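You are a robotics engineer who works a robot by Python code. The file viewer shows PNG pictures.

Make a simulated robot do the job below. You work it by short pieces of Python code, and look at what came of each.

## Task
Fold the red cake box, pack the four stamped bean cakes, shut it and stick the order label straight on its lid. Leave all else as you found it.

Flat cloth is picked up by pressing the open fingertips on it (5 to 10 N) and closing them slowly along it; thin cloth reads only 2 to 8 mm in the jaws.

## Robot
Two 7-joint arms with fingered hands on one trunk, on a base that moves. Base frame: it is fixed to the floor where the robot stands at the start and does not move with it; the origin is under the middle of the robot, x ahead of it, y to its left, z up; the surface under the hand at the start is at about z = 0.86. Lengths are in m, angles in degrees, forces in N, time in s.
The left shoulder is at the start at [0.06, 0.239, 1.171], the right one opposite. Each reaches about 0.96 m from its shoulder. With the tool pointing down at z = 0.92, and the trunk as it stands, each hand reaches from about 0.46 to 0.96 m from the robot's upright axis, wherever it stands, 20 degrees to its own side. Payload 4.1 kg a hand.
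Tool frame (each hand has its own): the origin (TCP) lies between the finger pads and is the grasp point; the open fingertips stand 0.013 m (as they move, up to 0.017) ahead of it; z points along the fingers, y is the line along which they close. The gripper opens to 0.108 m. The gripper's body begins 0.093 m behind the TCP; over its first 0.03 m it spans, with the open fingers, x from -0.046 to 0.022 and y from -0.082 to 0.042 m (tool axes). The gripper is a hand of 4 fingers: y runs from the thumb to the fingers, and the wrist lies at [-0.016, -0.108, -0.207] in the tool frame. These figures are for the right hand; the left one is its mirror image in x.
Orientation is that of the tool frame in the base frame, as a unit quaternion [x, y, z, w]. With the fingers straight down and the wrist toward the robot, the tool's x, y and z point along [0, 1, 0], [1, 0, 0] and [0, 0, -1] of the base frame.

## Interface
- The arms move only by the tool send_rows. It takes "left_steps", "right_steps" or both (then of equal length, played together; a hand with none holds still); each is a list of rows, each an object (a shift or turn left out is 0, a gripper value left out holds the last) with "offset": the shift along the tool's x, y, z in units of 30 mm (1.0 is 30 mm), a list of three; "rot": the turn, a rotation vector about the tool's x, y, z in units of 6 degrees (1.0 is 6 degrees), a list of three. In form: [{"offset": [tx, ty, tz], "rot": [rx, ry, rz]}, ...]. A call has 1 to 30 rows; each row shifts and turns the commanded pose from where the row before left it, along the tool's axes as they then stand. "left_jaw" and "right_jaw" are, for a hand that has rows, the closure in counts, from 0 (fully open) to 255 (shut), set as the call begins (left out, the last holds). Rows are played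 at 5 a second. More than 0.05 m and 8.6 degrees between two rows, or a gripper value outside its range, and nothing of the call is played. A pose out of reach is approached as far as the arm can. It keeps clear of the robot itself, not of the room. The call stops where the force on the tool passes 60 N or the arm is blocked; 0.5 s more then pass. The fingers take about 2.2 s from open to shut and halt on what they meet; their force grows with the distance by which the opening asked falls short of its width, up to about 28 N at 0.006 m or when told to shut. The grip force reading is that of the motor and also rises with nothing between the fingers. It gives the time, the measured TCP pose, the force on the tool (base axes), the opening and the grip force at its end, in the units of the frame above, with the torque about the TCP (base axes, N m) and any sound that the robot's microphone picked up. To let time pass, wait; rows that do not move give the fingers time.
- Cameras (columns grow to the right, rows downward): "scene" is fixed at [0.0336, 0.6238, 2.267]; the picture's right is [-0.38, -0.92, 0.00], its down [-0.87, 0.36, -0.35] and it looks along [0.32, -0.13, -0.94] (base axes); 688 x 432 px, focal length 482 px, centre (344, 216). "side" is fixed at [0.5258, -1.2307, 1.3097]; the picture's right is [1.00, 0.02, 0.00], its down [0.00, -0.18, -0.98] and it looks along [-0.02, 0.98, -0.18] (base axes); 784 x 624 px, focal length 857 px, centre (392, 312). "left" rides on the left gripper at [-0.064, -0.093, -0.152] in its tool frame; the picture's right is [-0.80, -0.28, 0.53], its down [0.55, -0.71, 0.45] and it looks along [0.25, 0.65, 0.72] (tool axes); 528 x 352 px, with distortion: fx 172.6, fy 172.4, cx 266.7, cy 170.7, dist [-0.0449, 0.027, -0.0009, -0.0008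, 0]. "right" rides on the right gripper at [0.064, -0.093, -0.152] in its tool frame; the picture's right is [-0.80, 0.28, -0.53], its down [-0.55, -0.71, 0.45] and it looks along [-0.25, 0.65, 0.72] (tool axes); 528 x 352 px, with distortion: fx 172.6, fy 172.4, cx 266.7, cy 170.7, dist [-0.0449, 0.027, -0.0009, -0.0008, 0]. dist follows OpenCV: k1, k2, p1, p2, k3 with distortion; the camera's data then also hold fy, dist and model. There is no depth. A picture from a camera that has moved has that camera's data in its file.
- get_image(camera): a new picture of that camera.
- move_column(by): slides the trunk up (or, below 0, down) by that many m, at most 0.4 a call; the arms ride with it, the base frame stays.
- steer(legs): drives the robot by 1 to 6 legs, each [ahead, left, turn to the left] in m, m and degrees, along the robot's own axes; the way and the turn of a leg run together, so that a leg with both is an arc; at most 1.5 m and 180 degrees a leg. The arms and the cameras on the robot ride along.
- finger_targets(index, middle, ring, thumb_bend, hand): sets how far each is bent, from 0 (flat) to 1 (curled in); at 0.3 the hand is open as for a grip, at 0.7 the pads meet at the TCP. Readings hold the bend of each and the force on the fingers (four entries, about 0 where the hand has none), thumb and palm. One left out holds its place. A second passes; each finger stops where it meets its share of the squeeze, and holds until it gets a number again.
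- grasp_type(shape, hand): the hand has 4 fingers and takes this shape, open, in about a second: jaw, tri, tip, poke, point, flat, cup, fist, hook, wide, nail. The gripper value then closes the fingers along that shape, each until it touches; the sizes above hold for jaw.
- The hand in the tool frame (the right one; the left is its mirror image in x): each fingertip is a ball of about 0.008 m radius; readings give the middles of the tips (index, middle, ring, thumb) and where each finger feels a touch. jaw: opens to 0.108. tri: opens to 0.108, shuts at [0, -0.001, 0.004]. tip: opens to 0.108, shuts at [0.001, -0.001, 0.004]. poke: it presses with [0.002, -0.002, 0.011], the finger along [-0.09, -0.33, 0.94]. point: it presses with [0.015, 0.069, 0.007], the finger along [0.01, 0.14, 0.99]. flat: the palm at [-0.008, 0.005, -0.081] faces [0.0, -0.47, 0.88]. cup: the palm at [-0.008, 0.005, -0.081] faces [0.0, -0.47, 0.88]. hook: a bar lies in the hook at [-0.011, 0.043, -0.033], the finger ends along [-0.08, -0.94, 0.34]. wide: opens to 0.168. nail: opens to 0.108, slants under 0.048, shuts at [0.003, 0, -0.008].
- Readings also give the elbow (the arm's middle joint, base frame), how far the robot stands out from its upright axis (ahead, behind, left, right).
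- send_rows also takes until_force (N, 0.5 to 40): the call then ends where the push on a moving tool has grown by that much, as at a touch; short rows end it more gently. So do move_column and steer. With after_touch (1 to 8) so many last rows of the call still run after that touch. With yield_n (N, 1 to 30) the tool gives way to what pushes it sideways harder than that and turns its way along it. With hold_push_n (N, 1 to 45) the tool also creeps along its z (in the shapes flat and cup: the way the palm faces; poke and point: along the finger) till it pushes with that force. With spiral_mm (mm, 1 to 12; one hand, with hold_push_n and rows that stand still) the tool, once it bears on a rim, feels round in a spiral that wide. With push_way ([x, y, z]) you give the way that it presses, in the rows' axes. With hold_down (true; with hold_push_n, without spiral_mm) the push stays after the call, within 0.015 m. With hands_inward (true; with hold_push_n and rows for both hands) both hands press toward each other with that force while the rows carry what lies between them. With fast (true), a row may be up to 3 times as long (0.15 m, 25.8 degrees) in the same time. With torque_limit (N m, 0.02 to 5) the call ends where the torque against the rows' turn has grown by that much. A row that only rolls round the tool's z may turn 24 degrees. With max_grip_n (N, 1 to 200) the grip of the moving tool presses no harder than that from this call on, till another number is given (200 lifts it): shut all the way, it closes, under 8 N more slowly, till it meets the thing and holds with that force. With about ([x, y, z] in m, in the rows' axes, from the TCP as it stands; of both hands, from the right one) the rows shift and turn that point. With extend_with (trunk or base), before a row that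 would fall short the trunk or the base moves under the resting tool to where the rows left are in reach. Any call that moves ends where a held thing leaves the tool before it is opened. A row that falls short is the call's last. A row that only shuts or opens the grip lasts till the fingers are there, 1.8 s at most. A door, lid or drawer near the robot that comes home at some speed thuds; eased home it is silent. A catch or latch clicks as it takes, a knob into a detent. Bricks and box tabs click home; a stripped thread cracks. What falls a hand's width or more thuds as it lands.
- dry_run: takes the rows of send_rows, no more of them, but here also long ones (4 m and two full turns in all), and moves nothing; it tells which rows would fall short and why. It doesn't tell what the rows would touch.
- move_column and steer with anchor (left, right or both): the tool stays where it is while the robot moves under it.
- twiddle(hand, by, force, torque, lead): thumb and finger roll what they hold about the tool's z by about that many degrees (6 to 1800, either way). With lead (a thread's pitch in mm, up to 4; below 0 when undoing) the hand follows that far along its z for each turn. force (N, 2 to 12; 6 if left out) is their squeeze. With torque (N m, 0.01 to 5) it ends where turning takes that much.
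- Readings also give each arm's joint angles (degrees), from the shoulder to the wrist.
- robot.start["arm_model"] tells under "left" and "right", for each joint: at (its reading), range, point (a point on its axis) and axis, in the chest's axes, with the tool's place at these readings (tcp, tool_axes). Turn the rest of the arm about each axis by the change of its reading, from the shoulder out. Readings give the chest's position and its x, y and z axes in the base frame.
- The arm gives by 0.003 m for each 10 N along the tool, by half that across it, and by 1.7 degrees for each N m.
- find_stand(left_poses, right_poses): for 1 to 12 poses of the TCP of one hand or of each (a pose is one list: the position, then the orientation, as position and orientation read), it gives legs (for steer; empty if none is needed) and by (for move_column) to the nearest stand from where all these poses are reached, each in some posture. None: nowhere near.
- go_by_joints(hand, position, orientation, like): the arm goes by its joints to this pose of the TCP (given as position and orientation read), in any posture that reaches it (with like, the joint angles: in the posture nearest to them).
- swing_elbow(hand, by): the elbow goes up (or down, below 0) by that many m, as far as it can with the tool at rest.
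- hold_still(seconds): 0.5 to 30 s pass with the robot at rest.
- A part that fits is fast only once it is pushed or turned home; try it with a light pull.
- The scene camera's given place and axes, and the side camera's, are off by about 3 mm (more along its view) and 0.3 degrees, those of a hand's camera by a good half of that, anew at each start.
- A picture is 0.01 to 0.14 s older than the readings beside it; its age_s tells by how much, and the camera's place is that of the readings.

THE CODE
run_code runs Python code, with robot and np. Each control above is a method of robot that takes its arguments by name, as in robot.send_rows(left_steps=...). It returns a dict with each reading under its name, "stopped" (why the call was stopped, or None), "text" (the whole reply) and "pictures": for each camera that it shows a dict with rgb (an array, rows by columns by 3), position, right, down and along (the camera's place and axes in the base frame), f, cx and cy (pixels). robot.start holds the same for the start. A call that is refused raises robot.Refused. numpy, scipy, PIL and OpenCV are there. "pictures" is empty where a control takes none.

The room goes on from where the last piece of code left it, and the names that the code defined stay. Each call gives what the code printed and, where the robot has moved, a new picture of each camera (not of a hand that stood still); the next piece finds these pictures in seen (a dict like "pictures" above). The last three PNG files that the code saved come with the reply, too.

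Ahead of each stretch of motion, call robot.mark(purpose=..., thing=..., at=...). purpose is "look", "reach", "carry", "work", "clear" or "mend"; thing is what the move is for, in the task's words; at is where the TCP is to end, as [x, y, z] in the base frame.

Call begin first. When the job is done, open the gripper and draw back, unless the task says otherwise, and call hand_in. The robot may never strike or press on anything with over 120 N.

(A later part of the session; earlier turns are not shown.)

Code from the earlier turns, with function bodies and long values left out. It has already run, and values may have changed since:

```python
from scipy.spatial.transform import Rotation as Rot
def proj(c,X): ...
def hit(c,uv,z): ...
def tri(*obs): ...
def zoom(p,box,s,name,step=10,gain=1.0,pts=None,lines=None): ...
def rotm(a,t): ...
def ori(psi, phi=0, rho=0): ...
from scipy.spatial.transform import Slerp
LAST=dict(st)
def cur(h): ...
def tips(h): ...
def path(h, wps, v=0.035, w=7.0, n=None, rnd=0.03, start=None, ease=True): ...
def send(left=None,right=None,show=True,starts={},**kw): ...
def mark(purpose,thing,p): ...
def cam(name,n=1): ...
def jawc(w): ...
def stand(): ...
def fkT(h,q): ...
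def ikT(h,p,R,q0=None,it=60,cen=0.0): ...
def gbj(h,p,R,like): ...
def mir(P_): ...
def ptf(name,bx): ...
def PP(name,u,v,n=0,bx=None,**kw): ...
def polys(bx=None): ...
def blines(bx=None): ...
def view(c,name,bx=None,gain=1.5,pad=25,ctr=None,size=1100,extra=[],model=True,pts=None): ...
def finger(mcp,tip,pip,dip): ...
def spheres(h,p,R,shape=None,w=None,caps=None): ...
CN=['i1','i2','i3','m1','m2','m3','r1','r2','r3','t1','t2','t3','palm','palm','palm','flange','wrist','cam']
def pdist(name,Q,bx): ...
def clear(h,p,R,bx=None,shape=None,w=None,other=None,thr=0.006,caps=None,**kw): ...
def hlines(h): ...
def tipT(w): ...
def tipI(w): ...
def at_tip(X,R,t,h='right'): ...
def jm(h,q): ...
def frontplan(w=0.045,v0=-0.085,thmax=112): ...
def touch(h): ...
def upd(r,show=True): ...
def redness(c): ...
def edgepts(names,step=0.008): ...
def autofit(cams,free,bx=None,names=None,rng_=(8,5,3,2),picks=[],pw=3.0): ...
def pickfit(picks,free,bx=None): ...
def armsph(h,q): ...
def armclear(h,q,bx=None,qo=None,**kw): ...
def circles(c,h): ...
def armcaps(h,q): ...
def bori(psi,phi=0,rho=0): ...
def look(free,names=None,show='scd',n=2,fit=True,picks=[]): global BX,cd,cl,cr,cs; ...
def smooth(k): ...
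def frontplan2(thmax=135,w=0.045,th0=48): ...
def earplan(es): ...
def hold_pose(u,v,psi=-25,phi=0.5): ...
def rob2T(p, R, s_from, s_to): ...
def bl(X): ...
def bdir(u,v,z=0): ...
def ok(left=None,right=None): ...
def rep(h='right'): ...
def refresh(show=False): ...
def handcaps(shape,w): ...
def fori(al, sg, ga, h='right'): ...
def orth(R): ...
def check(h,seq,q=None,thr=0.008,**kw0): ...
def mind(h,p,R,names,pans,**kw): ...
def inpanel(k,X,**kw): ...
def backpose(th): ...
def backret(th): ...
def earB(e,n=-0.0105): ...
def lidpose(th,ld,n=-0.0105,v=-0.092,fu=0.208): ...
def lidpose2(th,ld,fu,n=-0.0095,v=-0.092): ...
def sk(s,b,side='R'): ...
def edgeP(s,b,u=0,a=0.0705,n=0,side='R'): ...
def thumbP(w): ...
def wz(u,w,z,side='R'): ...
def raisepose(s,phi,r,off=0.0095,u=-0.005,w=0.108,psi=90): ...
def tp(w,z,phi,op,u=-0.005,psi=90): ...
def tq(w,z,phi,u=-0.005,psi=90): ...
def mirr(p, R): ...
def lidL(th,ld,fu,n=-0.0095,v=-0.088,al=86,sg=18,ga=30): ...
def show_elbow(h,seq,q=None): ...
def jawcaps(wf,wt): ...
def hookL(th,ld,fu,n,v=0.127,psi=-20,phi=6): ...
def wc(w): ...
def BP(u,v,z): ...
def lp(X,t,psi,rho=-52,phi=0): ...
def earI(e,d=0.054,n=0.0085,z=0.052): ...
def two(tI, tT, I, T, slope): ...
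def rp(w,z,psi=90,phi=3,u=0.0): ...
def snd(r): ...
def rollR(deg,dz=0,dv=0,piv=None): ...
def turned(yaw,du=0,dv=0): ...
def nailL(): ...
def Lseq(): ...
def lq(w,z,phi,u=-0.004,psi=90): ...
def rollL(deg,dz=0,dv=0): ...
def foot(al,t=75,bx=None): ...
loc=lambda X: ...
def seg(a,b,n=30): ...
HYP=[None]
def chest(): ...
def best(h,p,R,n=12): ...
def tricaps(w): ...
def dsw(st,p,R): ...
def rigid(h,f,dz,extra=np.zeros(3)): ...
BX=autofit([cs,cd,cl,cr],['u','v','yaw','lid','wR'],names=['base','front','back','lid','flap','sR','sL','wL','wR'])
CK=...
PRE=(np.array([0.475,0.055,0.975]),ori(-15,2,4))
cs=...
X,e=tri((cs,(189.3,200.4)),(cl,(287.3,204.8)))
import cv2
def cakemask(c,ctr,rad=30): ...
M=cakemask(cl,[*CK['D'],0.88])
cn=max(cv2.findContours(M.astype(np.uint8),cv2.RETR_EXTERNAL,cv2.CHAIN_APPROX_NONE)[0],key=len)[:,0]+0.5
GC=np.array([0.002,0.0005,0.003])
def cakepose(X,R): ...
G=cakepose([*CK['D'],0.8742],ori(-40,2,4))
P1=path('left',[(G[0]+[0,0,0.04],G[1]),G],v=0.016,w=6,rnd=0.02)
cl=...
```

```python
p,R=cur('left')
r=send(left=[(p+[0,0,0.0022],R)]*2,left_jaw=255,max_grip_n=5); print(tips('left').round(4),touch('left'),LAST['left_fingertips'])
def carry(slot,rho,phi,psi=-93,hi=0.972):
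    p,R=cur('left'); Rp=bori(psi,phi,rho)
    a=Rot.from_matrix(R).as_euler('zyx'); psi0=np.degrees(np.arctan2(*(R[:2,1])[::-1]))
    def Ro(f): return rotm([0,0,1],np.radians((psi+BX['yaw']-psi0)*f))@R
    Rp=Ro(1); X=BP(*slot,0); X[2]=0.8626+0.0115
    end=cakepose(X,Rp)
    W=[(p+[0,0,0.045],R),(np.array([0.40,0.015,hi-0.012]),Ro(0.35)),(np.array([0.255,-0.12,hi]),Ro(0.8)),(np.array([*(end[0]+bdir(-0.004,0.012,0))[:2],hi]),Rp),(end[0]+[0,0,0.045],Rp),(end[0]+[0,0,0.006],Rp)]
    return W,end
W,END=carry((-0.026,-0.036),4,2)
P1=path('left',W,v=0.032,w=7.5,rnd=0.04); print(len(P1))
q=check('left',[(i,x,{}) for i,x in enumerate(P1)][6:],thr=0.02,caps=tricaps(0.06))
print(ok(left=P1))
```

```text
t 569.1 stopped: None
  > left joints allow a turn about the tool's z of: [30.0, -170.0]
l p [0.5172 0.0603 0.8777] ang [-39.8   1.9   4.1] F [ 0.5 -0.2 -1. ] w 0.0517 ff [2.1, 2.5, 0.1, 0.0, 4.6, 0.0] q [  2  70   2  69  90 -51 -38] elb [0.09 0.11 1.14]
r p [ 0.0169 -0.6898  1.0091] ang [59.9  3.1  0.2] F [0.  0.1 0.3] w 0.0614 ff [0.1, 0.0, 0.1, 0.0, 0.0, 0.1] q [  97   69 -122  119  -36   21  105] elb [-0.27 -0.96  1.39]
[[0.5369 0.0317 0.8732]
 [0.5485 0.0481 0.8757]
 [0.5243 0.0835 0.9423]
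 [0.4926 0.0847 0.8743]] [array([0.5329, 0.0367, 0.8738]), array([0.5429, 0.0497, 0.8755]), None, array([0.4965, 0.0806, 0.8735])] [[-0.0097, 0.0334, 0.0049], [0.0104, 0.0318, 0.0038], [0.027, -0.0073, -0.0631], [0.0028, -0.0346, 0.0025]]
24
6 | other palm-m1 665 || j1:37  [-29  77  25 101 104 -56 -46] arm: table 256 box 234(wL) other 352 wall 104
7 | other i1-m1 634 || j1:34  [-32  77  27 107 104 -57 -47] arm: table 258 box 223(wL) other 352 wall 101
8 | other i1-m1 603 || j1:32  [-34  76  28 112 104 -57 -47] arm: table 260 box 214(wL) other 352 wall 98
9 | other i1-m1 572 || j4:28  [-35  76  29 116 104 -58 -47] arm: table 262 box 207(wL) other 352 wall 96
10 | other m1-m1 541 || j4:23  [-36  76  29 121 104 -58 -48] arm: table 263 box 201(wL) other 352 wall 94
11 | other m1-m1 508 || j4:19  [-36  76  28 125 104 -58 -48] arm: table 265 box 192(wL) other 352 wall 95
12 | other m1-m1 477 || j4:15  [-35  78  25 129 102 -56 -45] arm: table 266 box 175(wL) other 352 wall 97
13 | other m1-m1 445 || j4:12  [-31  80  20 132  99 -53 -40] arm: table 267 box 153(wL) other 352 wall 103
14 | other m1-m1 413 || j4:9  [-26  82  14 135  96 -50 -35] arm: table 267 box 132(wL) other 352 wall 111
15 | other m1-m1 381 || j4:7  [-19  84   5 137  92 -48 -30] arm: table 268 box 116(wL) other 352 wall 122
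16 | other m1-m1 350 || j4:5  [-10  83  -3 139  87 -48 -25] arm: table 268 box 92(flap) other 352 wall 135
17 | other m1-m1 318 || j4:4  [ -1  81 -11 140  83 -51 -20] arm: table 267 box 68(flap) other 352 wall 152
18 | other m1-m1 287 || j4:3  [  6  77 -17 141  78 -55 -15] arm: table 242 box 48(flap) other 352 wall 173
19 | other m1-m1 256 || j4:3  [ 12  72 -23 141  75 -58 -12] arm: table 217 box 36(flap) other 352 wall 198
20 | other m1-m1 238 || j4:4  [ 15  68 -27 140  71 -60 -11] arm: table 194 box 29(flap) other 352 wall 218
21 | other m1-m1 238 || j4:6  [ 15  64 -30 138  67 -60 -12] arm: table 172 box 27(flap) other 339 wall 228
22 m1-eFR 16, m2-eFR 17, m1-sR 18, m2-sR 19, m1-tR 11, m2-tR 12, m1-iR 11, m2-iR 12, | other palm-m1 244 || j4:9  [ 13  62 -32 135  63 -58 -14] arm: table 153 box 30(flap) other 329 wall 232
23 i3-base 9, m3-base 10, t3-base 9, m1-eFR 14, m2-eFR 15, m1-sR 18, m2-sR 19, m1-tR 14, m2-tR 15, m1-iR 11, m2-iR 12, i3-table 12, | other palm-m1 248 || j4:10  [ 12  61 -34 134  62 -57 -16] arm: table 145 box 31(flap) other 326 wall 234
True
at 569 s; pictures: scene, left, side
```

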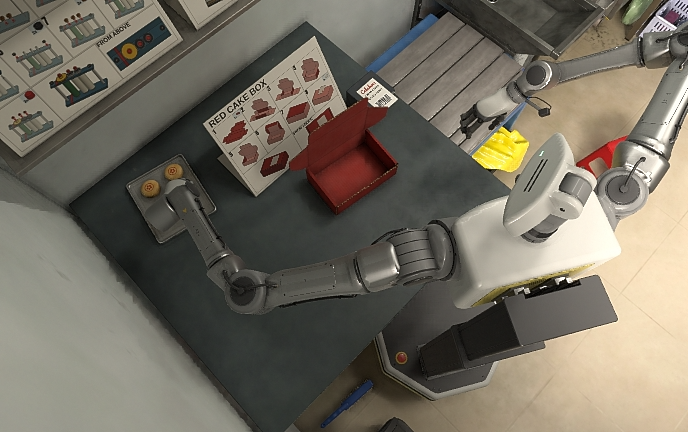

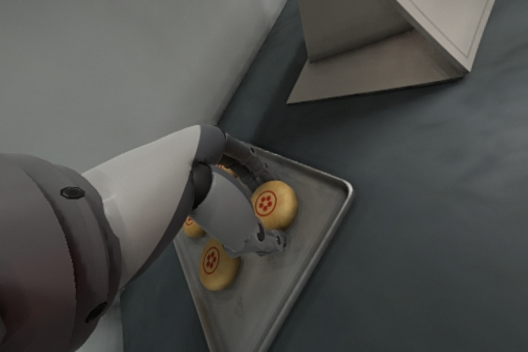

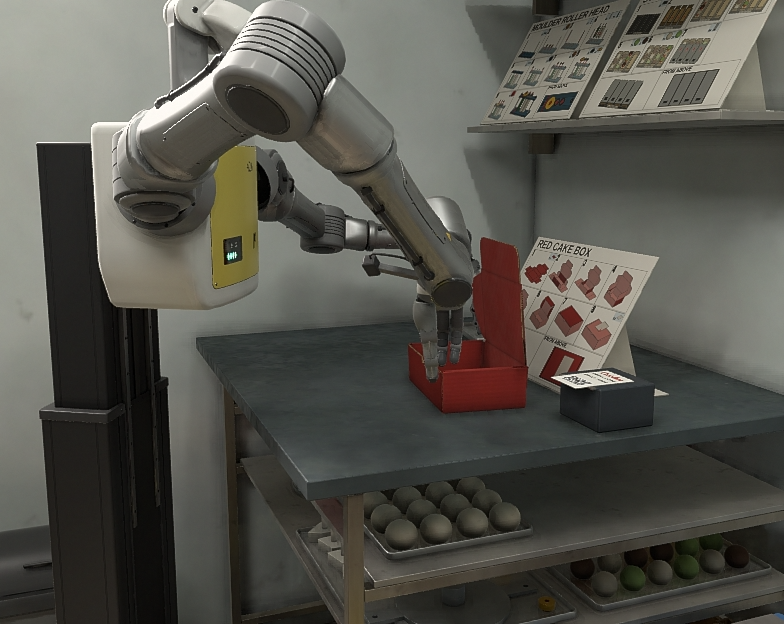

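```python
mark('carry','first bean cake',END[0])
r=send(left=P1); snd(r)
def setdown(END,uf=1.5):
    p,R=cur('left'); r=send(left=[(END[0]+[0,0,d],END[1]) for d in (0.003,0.0005,-0.0015,-0.003)],until_force=uf); print(bl(tips('left')).round(4)); return r
if r['stopped'] is None and LAST['left_width']>0.04: r=setdown(END)
cs,cl=cam('scene',2),cam('left',3); view(cl,'a.png',gain=2)
```

```text
t 575.2 stopped: None
  > left joints allow a turn about the tool's z of: [240.0, -140.0]
l p [ 0.1938 -0.3923  0.8865] ang [-100.8    2.4    4.1] F [ 0.6 -0.4  0.3] w 0.0512 ff [2.2, 2.6, 0.1, 0.0, 4.7, 0.0] q [ 11  60 -31 134  62 -59 -16] elb [0.11 0.05 1.07]
r p [ 0.0175 -0.6905  1.0098] ang [59.7  3.1  0.2] F [-0.1  0.4 -0.1] w 0.0614 ff [0.0, 0.0, 0.1, 0.0, 0.1, 0.1] q [  97   69 -122  119  -36   21  105] elb [-0.27 -0.96  1.39]
[] None None
t 576.5 stopped: stopped in row 4 (left hand): the force on the tool changed by as much as was asked; the commanded pose now lies on the row's line, as far along as the tool got
  > left joints allow a turn about the tool's z of: [240.0, -140.0]
  > stopped in row 4 (left hand): the force on the tool changed by as much as was asked; the commanded pose now lies on the row's line, as far along as the tool got
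l p [ 0.1941 -0.3933  0.8779] ang [-100.9    1.8    4.4] F [0.4 0.2 0.6] w 0.0512 ff [2.3, 2.8, 0.1, 0.0, 4.9, 0.0] q [ 11  59 -32 134  61 -59 -17] elb [0.11 0.05 1.06]
r p [ 0.0175 -0.6906  1.0098] ang [59.9  3.1  0.2] F [0.2 0.2 0.1] w 0.0614 ff [0.1, 0.0, 0.0, 0.0, 0.0, 0.0] q [  97   69 -122  119  -36   21  105] elb [-0.27 -0.96  1.39]
[[-0.0401 -0.068   0.0122]
 [-0.02   -0.0676  0.0143]
 [-0.0063 -0.0285  0.0871]
 [-0.0244  0.0008  0.0123]]
a.png box (0, 0, 528, 352) scale 2.0
at 577 s; pictures: scene, left, side, a.png
```

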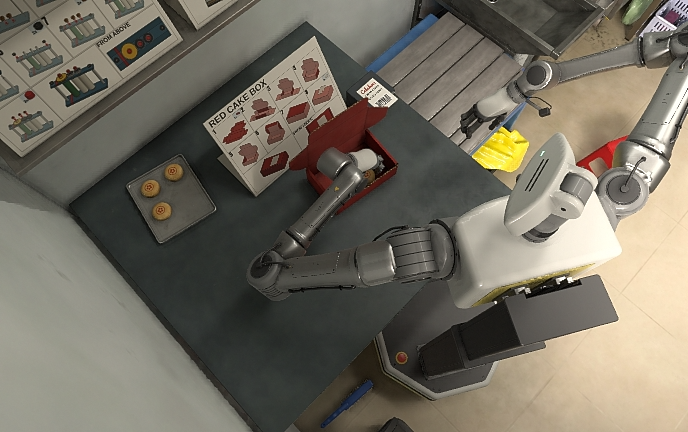

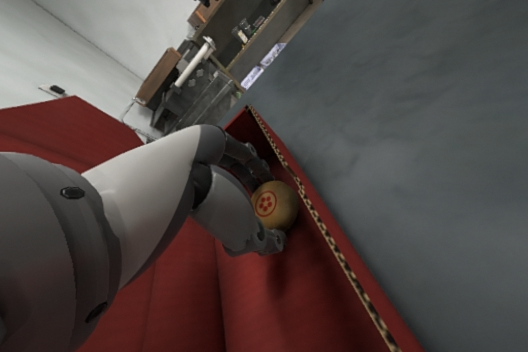

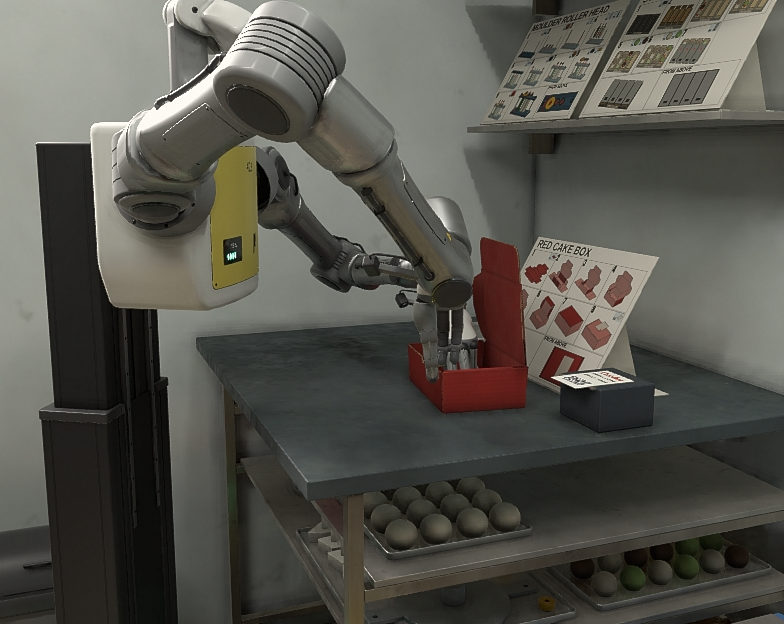

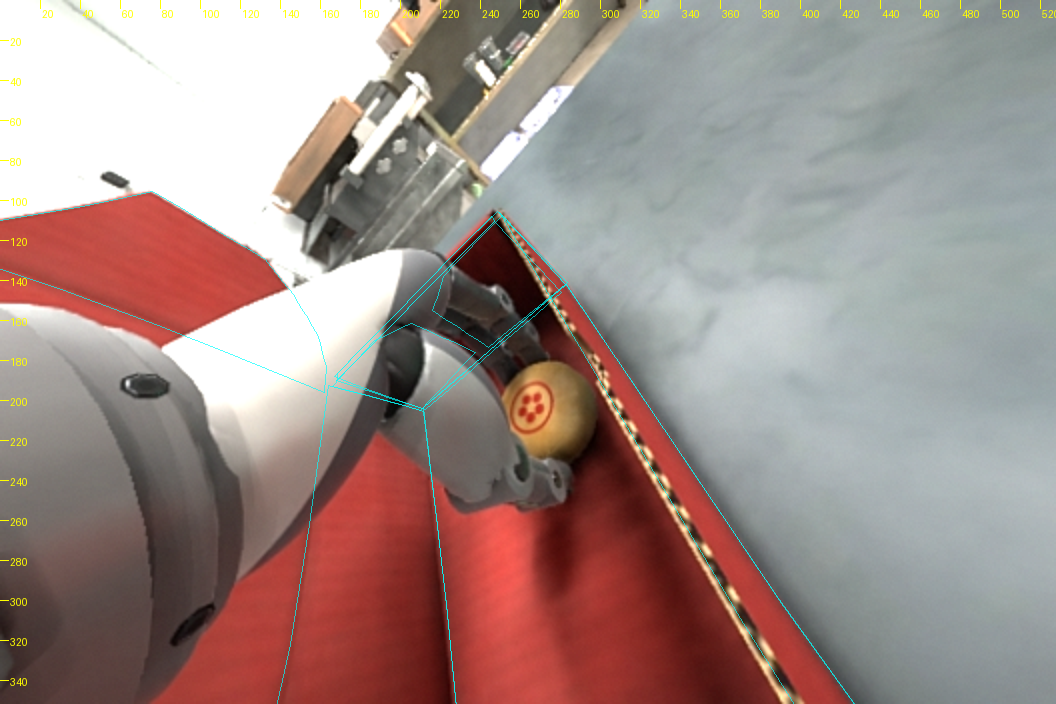

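```python
CK['C']=np.array([0.5558,0.1433]); CK['A']=np.array([0.643,0.1213]); CK['B']=np.array([0.637,0.0347])
def toCake(G,hi=0.965):
    p,R=cur('left'); sl=Slerp([0,1],Rot.from_matrix([R,G[1]])); Ro=lambda f: sl(f).as_matrix()
    W=[(np.array([p[0],p[1],0.92]),R),(np.array([*(p+bdir(-0.008,0.015,0))[:2],hi]),R),(np.array([0.255,-0.12,hi+0.005]),Ro(0.15)),(np.array([0.41,0.035,hi-0.005]),Ro(0.6)),(G[0]+[0,0,0.055],G[1]),G]
    return W
G=cakepose([*CK['C'],0.8757],ori(8,2,4))
W=toCake(G); P1=path('left',W,v=0.036,w=8,rnd=0.04); print(len(P1))
P1=P1[:-1]+[(G[0]+[0,0,0.003],G[1]),G]
q=check('left',[(i,x,{}) for i,x in enumerate(P1)][::3]+[('G',G,{})],thr=0.012,caps=tricaps(0.07))
if ok(left=P1):
    mark('clear','first bean cake',W[1][0])
    r=send(left=[cur('left')],left_jaw=jawc(0.069),show=False); print(LAST['left_width'],LAST['left_finger forces'])
    if LAST['left_width']>0.064:
        mark('reach','second bean cake',G[0])
        r=send(left=P1); print(tips('left').round(4),touch('left'))
        cl=cam('left',3); zoom(cl,(200,120,360,290),6,'a.png',gain=1.6,step=20,pts=[[*CK[k],0.887] for k in 'ABC'])
```

```text
24
0 m1-tR 9, m2-tR 10, m1-iR 9, m2-iR 10, | other m1-m2 244 || j4:9  [ 12  61 -31 135  63 -59 -16] arm: table 147 box 31(flap) other 329 wall 235
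3 | other m1-m1 271 || j4:2  [  7  73 -19 142  75 -57 -14] arm: table 222 box 45(flap) other 352 wall 184
6 | other m1-m1 378 || j4:7  [-20  87   3 137  90 -43 -27] arm: table 264 box 116(wL) other 352 wall 124
9 | other m1-m1 487 || j4:16  [-43  83  27 128 104 -46 -44] arm: table 264 box 182(wL) other 351 wall 96
12 | other palm-m1 598 || j1:21  [-45  82  29 117  99 -42 -33] arm: table 261 box 209(wL) other 351 wall 92
15 | other cam-m1 681 || j1:24  [-42  86  22 105  89 -33 -11] arm: table 258 box 220(wL) other 351 wall 100
18 | other cam-m1 722 || j1:43  [-23  90  -1  90  74 -29  19] arm: table 227 box 224(wL) other 352 wall 123
21 | other cam-m1 779 || j4:67  [  4  80 -16  69  59 -42  34] arm: table 196 box 238(wL) other 352 wall 167
24 t3-table 7, | other cam-m1 785 || j4:60  [  8  74 -19  62  58 -39  31] arm: table 149 box 238(wL) other 352 wall 168
G t3-table 7, | other cam-m1 785 || j4:60  [  8  74 -19  62  58 -39  31] arm: table 149 box 238(wL) other 352 wall 168
0.0704 [0.0, 0.1, 0.0, 0.0, 0.1, 0.0]
t 583.3 stopped: None
  > left joints allow a turn about the tool's z of: [30.0, -80.0]
l p [0.5575 0.1425 0.8801] ang [8.3 1.8 4.3] F [-0.3 -1.1 -1. ] w 0.0711 ff [0.1, 0.0, 0.0, 0.0, 0.1, 0.1] q [  6  69  -8  63  51 -45  27] elb [0.1  0.09 1.13]
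r p [ 0.0177 -0.6901  1.0099] ang [59.7  3.1  0.2] F [-0.7 -0.3  0.6] w 0.0614 ff [0.0, 0.0, 0.0, 0.0, 0.0, 0.0] q [  96   69 -122  119  -36   21  105] elb [-0.27 -0.96  1.39]
[[0.6008 0.1394 0.8768]
 [0.598  0.1582 0.8782]
 [0.5446 0.1632 0.9414]
 [0.5151 0.1423 0.8758]] []
at 583 s; pictures: scene, left, side, a.png
```

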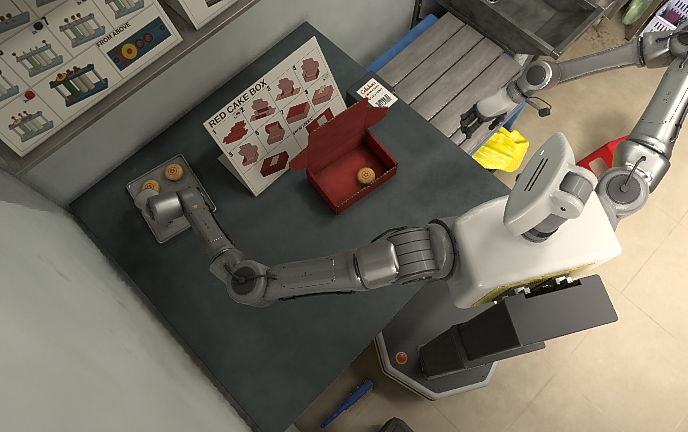

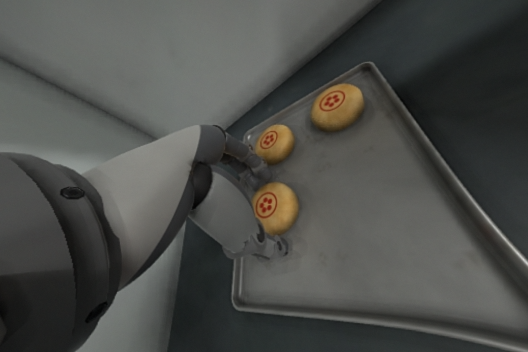

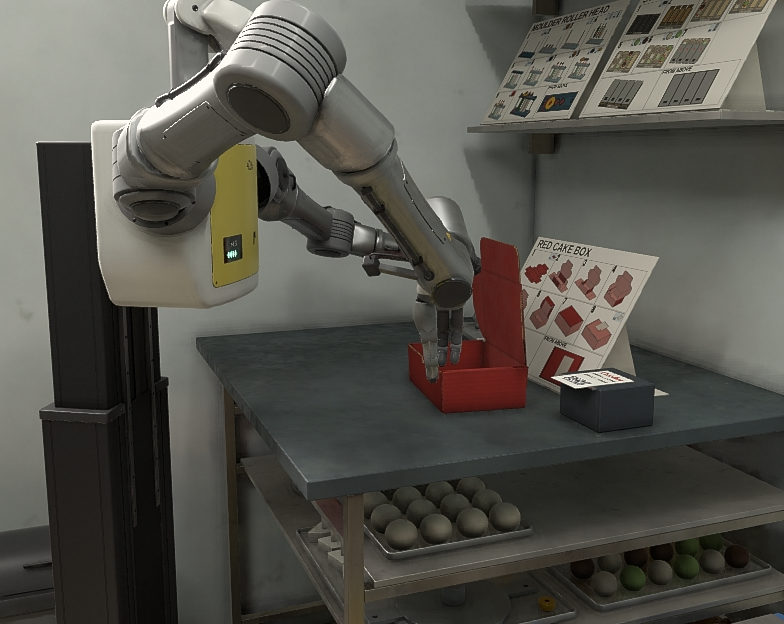

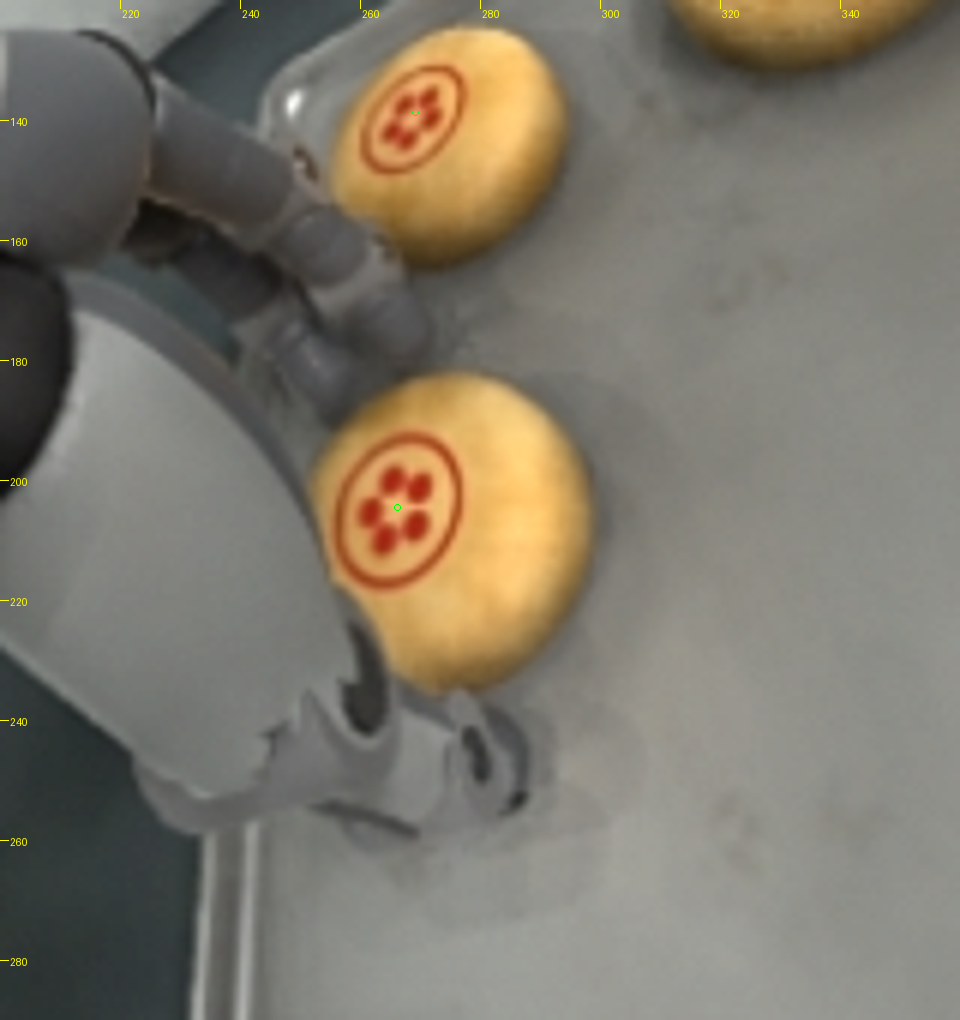

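```python
cs=cam('scene',4)
def findcakes(c,z=0.875):
    a=c['rgb'].astype(float); m=((a[...,0]-a[...,2])>0.35*a[...,0])&(a[...,1]>0.5*a[...,0])&(a[...,0]>70)
    m=cv2.morphologyEx(m.astype(np.uint8),cv2.MORPH_CLOSE,np.ones((5,5),np.uint8)); n,lab,st,ce=cv2.connectedComponentsWithStats(m)
    for k in range(1,n):
        if 120<st[k,4]<500:
            X=hit(c,ce[k]+0.5,z); b=bl(X)
            if abs(b[0])<0.09 and abs(b[1])<0.13: print('cake in box at',b.round(4),st[k,2:])
findcakes(cs)
p,R=cur('left')
r=send(left=[(p+[-0.001,0,-0.0012],R)]*2,left_jaw=255,max_grip_n=5); print(touch('left'))
W,END=carry((-0.026,0.048),4,2)
P1=path('left',W,v=0.032,w=7.5,rnd=0.04); print(len(P1))
q=check('left',[(i,x,{}) for i,x in enumerate(P1)][6::3]+[('end',END,{})],thr=0.012,caps=tricaps(0.066))
if 0.045<LAST['left_width']<0.06 and ok(left=P1):
    mark('carry','second bean cake',END[0])
    r=send(left=P1); snd(r)
    if r['stopped'] is None and LAST['left_width']>0.04: r=setdown(END)
    cs,cl=cam('scene',2),cam('left',3); zoom(cl,(180,100,380,300),5,'a.png',gain=2.2,step=20)
```

```text
cake in box at [-0.0336 -0.0328  0.0134] [ 23  25 293]
t 584.9 stopped: None
  > left joints allow a turn about the tool's z of: [40.0, -80.0]
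l p [0.5532 0.1427 0.8784] ang [8.3 1.9 4.3] F [-0.1  0.7  0. ] w 0.0511 ff [2.7, 2.0, 0.1, 0.0, 4.9, 0.1] q [  5  69  -7  64  51 -44  27] elb [0.1  0.1  1.13]
r p [ 0.0171 -0.6905  1.0099] ang [59.7  3.1  0.2] F [-0.2  0.1  0.5] w 0.0614 ff [0.1, 0.0, 0.0, 0.0, 0.0, 0.1] q [  96   69 -122  119  -36   21  105] elb [-0.27 -0.96  1.39]
[array([0.5803, 0.139 , 0.8753]), array([0.5765, 0.1548, 0.8762]), None, array([0.5233, 0.1416, 0.8754])]
24
6 | other cam-m1 676 || j1:34  [-32  81  14 103  66 -38  17] arm: table 232 box 202(wL) other 352 wall 104
9 | other cam-m1 637 || j1:20  [-46  83  25 115  79 -34  -2] arm: table 257 box 203(wL) other 351 wall 92
12 | other i1-m1 562 || j1:15  [-51  83  31 124  94 -37 -27] arm: table 264 box 203(wL) other 351 wall 89
15 | other m1-m1 467 || j4:12  [-47  88  27 132  99 -38 -36] arm: table 267 box 172(wL) other 351 wall 99
18 | other m1-m1 367 || j4:5  [-17  95  -4 139  92 -35 -28] arm: table 268 box 112(flap) other 352 wall 134
21 t3-tL 11, t3-iL 11, | other m1-m1 312 || j4:6  [  4  81 -24 138  79 -45 -24] arm: table 226 box 53(flap) other 352 wall 162
end i3-base 3, m3-base 4, t3-base 3, t1-iL 11, t2-iL 12, i3-table 6, | other m1-m2 324 || j4:11  [  3  75 -29 133  73 -45 -26] arm: table 173 box 38(wL) other 352 wall 171
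t 590.8 stopped: None
  > left joints allow a turn about the tool's z of: [220.0, -150.0]
l p [ 0.2056 -0.3099  0.8827] ang [-100.9    1.9    4.2] F [-0.7  0.8 -0.8] w 0.051 ff [2.8, 2.0, 0.0, 0.0, 4.8, 0.1] q [  2  74 -28 135  73 -46 -26] elb [0.09 0.11 1.15]
r p [ 0.017  -0.6908  1.0097] ang [59.7  3.1  0.2] F [ 0.6 -0.3 -0.2] w 0.0614 ff [0.0, 0.0, 0.0, 0.0, 0.0, 0.1] q [  97   69 -122  119  -36   21  105] elb [-0.27 -0.96  1.39]
[] None None
t 592.2 stopped: stopped in row 4 (left hand): the force on the tool changed by as much as was asked; the commanded pose now lies on the row's line, as far along as the tool got
  > left joints allow a turn about the tool's z of: [230.0, -150.0]
  > stopped in row 4 (left hand): the force on the tool changed by as much as was asked; the commanded pose now lies on the row's line, as far along as the tool got
l p [ 0.2064 -0.3104  0.8772] ang [-100.4    1.8    4.2] F [ 0.4  1.3 -0.1] w 0.0509 ff [3.0, 2.3, 0.1, 0.0, 5.2, 0.0] q [  2  74 -28 134  72 -46 -26] elb [0.09 0.11 1.15]
r p [ 0.017  -0.6909  1.0097] ang [59.7  3.1  0.2] F [-0.1  0.7 -0.2] w 0.0614 ff [0.0, 0.0, 0.1, 0.1, 0.1, 0.0] q [  97   69 -122  119  -36   21  105] elb [-0.27 -0.96  1.39]
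[[-0.0384  0.0169  0.011 ]
 [-0.019   0.017   0.0129]
 [-0.0058  0.0563  0.0869]
 [-0.0221  0.0852  0.0114]]
at 592 s; pictures: scene, left, side, a.png
```

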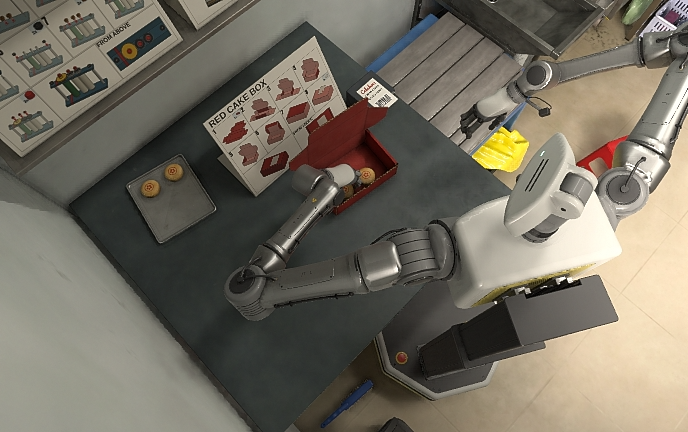

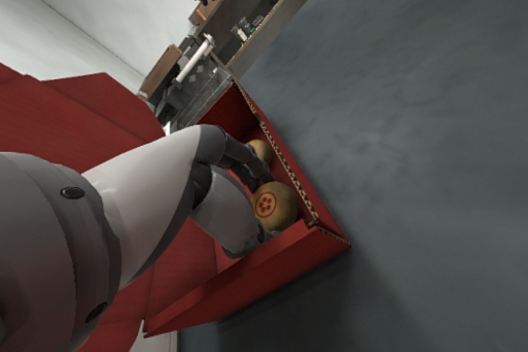

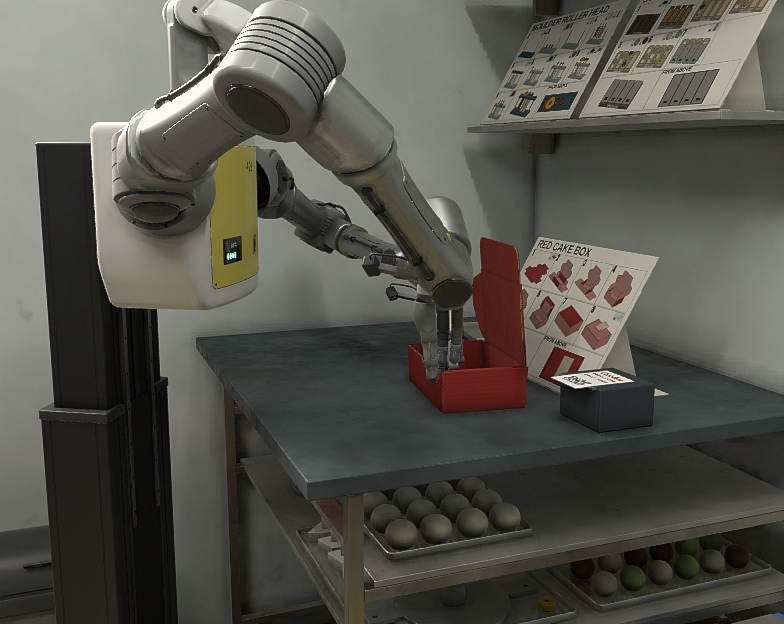

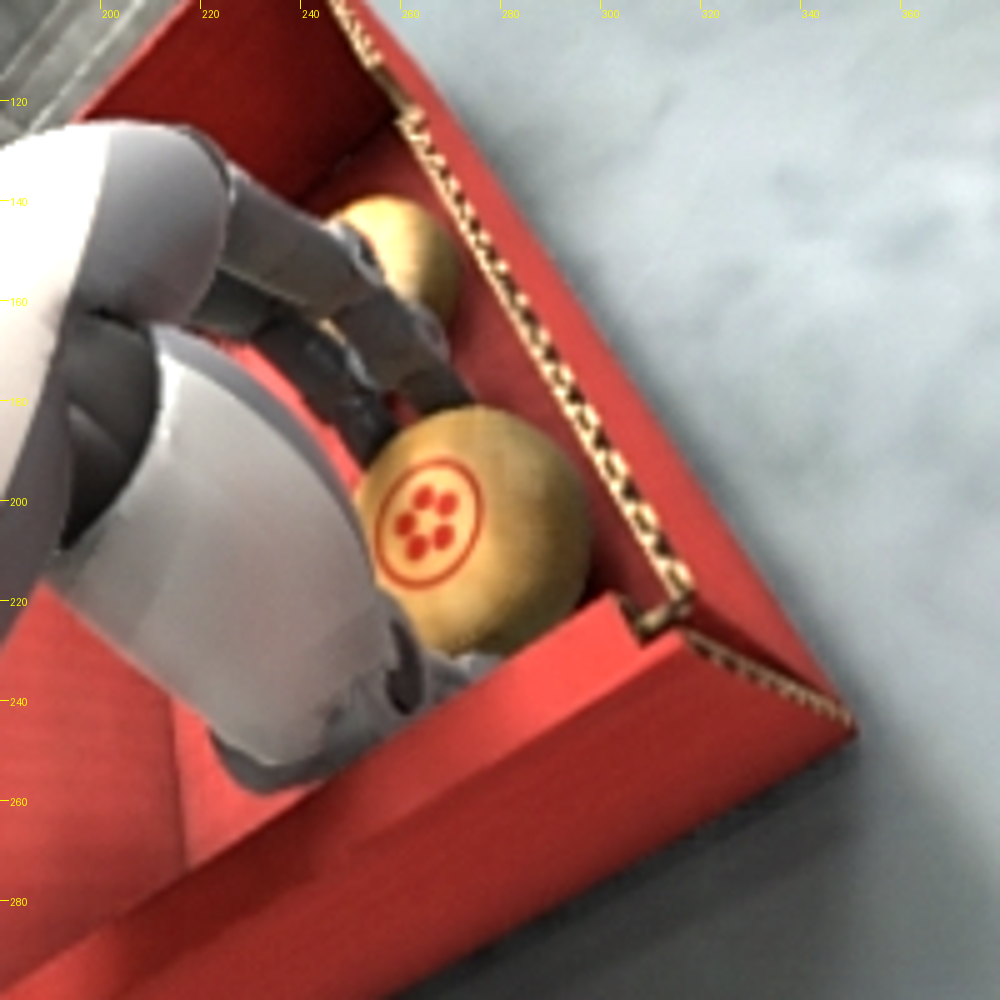

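```python
GA=cakepose([*CK['A'],0.8772],ori(-5,4,20))
ft=np.array([[-0.0095,0.041,0.0045],[0.0098,0.041,0.0045],[0.004,-0.042,0.0025]])
print((GA[0]+ft@GA[1].T).round(4))
p,R=cur('left'); sl=Slerp([0,1],Rot.from_matrix([R,GA[1]])); Ro=lambda f: sl(f).as_matrix()
UP=(GA[0]+[-0.004,0,0.095],GA[1])
W=[(np.array([p[0],p[1],0.92]),R),(np.array([*(p+bdir(-0.004,0.004,0))[:2],0.965]),R),(np.array([0.255,-0.12,0.972]),Ro(0.1)),(np.array([0.42,0.06,0.975]),Ro(0.5)),UP]
P1=path('left',W,v=0.036,w=8,rnd=0.04); print(len(P1))
CARD=[np.array([[0.392,-0.10,0.86],[0.541,-0.10,1.126]]),np.array([[0.541,-0.10,1.126],[0.58,-0.10,0.86]])]
def cardclear(h,p,R,caps=None,**k):
    Q,r,idx=spheres(h,np.array(p),R,caps=caps,**k)
    poly=np.array([[0.392,0.86],[0.541,1.126],[0.60,0.86]])
    d2=np.array([max(0,-cv2.pointPolygonTest((poly*1000).astype(np.float32),(float(a*1000),float(b*1000)),True))/1000 for a,b in Q[:,[0,2]]])
    dv=np.maximum(np.maximum(Q[:,1]+0.10,-0.522-Q[:,1]),0); d=np.hypot(d2,dv)-r
    return 'card %s %.0f'%(CN[idx[d.argmin()]],1000*d.min())
q=check('left',[(i,x,{}) for i,x in enumerate(P1)][::3]+[('up',UP,{})],thr=0.012,caps=tricaps(0.07))
print([cardclear('left',*x,caps=tricaps(0.07)) for x in P1[6::2]])
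if ok(left=P1):
    mark('clear','second bean cake',W[1][0])
    r=send(left=[cur('left')],left_jaw=jawc(0.067),show=False); print(LAST['left_width'],LAST['left_finger forces'])
    if LAST['left_width']>0.063:
        mark('reach','third bean cake',GA[0])
        r=send(left=P1)
        cs,cl=cam('scene',4),cam('left',6); zoom(cl,(200,110,380,290),5.5,'a.png',gain=1.6,step=10,pts=[[*CK[k],0.887] for k in 'AB']); findcakes(cs)
```

```text
[[0.6824 0.1066 0.8745]
 [0.684  0.1246 0.8811]
 [0.601  0.1277 0.8756]]
22
0 t2-iL 11, t3-iL 12, | other m1-m2 319 || j4:9  [  3  76 -26 135  75 -46 -26] arm: table 191 box 43(wL) other 352 wall 169
3 | other m1-m1 342 || j4:5  [ -6  92 -13 139  91 -39 -28] arm: table 263 box 88(flap) other 352 wall 144
6 | other m1-m1 448 || j4:14  [-45  94  25 130 110 -38 -50] arm: table 266 box 156(wL) other 351 wall 115
9 | other m1-m1 557 || j1:17  [-49  86  32 119 110 -45 -53] arm: table 270 box 206(wL) other 351 wall 96
12 | other palm-m1 659 || j1:18  [-48  88  30 107 107 -40 -47] arm: table 273 box 232(wL) other 351 wall 100
15 | other cam-m1 734 || j1:28  [-38  96  14  93 106 -29 -34] arm: table 274 box 245(wL) other 352 wall 123
18 | other cam-m1 750 || j2:57  [  3  90 -22  79  73 -33   3] arm: table 245 box 226(wL) other 352 wall 156
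21 | other cam-m1 787 || j4:50  [ 29  74 -30  52  55 -43  11] arm: table 229 box 216(wL) other 351 wall 219
up | other cam-m1 787 || j4:50  [ 29  74 -30  52  55 -43  11] arm: table 229 box 216(wL) other 351 wall 219
['card m3 169', 'card m3 140', 'card m3 93', 'card m2 74', 'card m1 98', 'card palm 119', 'card palm 135', 'card cam 101']
0.0702 [0.0, 0.3, 0.1, 0.0, 0.8, 0.1]
t 598.4 stopped: None
  > left joints allow a turn about the tool's z of: [20.0, -80.0]
l p [0.6385 0.1212 0.9735] ang [-5.4  3.9 19.9] F [0.9 0.1 0.1] w 0.067 ff [0.0, 0.0, 0.1, 0.0, 0.0, 0.1] q [ 27  74 -25  54  53 -45  10] elb [0.17 0.05 1.19]
r p [ 0.0171 -0.6907  1.0098] ang [59.7  3.1  0.2] F [-0.3  0.6 -0.6] w 0.0614 ff [0.1, 0.0, 0.1, 0.0, 0.0, 0.1] q [  97   69 -122  119  -36   21  105] elb [-0.27 -0.96  1.39]
at 598 s; pictures: scene, left, side, a.png
```

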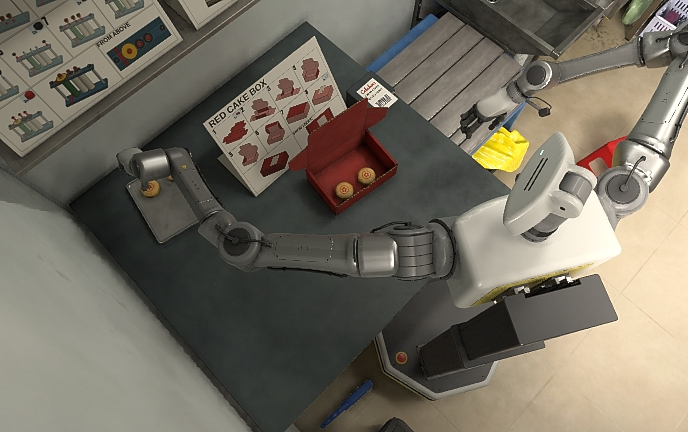

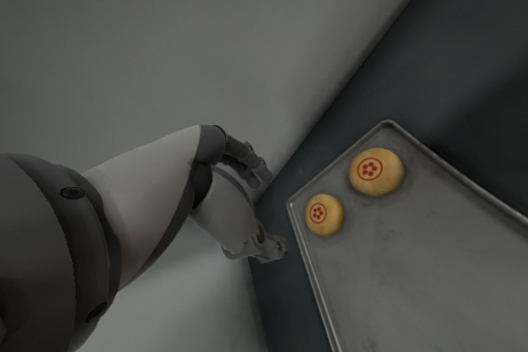

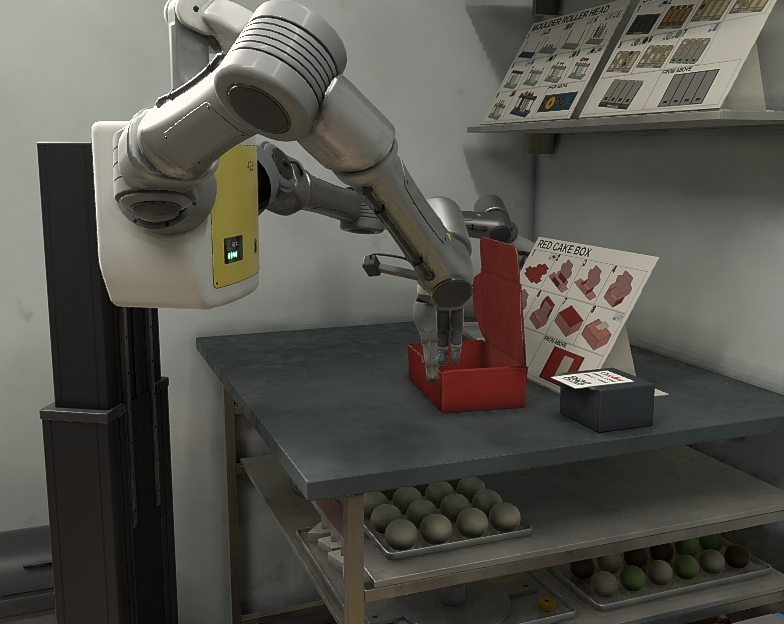

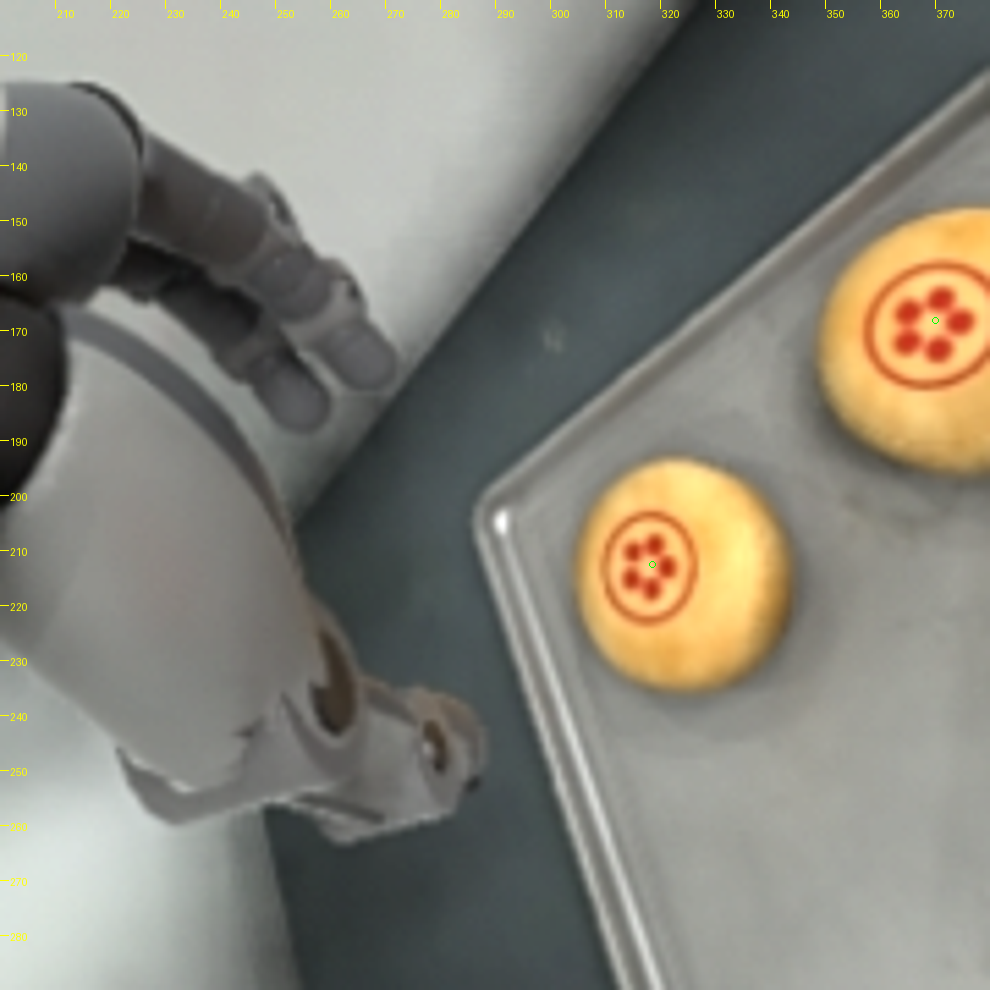

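```python
for px in [(296,196.5),(330,167.5),(375,128.5)]: print('far rim top',hit(cl,px,0.872).round(4))
for px in [(400,124),(440,152),(500,199)]: print('right rim',hit(cl,px,0.872).round(4))
CK['A']=hit(cl,(318,213),0.887)[:2]; CK['B']=hit(cl,(369.4,168.8),0.887)[:2]; print(CK)
GA=cakepose([*CK['A'],0.8775],ori(-8,4,20)); GB=cakepose([*CK['B'],0.8775],ori(-42,4,20))
ft=np.array([[-0.0095,0.041,0.0045],[0.0098,0.041,0.0045],[0.004,-0.042,0.0025]])
circ=lambda X,r=0.008:[X+r*np.array([np.cos(a),np.sin(a),0]) for a in np.linspace(0,2*np.pi,17)]
Ls=[circ(np.array([*X[:2],0.872])) for G_ in (GA,GB) for X in G_[0]+ft@G_[1].T]
zoom(cl,(275,100,435,260),6,'a.png',gain=1.8,lines=Ls)
c,Rc=chest(); print(c)
HYP[0]=(c[0],c[1],stand()[1],c[2]-0.05)
for G_ in (GA,GB):
    q,e,pts=ikT('left',*G_); print(q.round(0),e,cardclear('left',*G_,caps=tricaps(0.07)))
for sl_ in [(0.039,-0.034),(0.039,0.05)]:
    for z in (0.017,0.11):
        Rp=bori(-93,4,20); p=BP(*sl_,z); q,e,pts=ikT('left',p,Rp,[2,74,-28,134,72,-46,-26]); print(sl_,z,q.round(0),round(e,4),clear('left',p,Rp,caps=tricaps(0.067),thr=0.015),armclear('left',q))
HYP[0]=None
for px in [(344.3,189.8),(366.3,175.8)]: print(bl(hit(cs,px,0.876)))
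zoom(cs,(320,155,390,215),14,'b.png',gain=1.5,step=5)
```

```text
far rim top [0.7037 0.148  0.872 ]
far rim top [0.6915 0.071  0.872 ]
far rim top [ 0.6796 -0.006   0.872 ]
right rim [ 0.6585 -0.0231  0.872 ]
right rim [ 0.6072 -0.0156  0.872 ]
right rim [ 0.5565 -0.0038  0.872 ]
{'A': array([0.6433, 0.1224]), 'B': array([0.6371, 0.0356]), 'C': array([0.5558, 0.1433]), 'D': array([0.52, 0.06])}
[-0.3077 -0.3521  1.2673]
[ 29.  69. -27.  46.  55. -39.   3.] 1.6770015282973554e-06 card cam 103
[ 27.  72. -23.  54.  87. -40. -44.] 5.151704274277179e-06 card palm 84
(0.039, -0.034) 0.017 [ 13.  63. -31. 133.  53. -51. -19.] 0.0 i3-base 4, m3-base 10, t3-base 5, m1-iR 13, m2-iR 14, i3-table 6, | other palm-m1 274 arm: table 116 box 19(lid) other 339 wall 228
(0.039, -0.034) 0.11 [ 21.  71. -26. 139.  64. -56. -13.] 0.0 palm-lid 12, r1-lid 9, r2-lid 10, r3-lid 12, palm-flap 13, | other m1-m1 257 arm: table 177 box 14(flap) other 352 wall 222
(0.039, 0.05) 0.017 [  1.  76. -23. 134.  65. -40. -30.] 0.0 i3-base 4, m3-base 10, t3-base 5, t1-eBL 11, t2-eBL 13, t3-eBL 15, t1-sL 15, t1-tL 8, t2-tL 13, t1-iL 8, t2-iL 9, t3-iL 11, i3-table 6, | other m1-m2 348 arm: table 165 box 24(wL) other 352 wall 164
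(0.039, 0.05) 0.11 [  3.  87. -14. 139.  78. -41. -25.] 0.0 palm-lid 12, r1-lid 9, r2-lid 10, r3-lid 12, palm-flap 13, | other m1-m1 328 arm: table 255 box 54(flap) other 352 wall 156
[-0.0261  0.0501  0.0144]
[-0.0295 -0.0349  0.0144]
at 598 s; pictures: a.png, b.png
```

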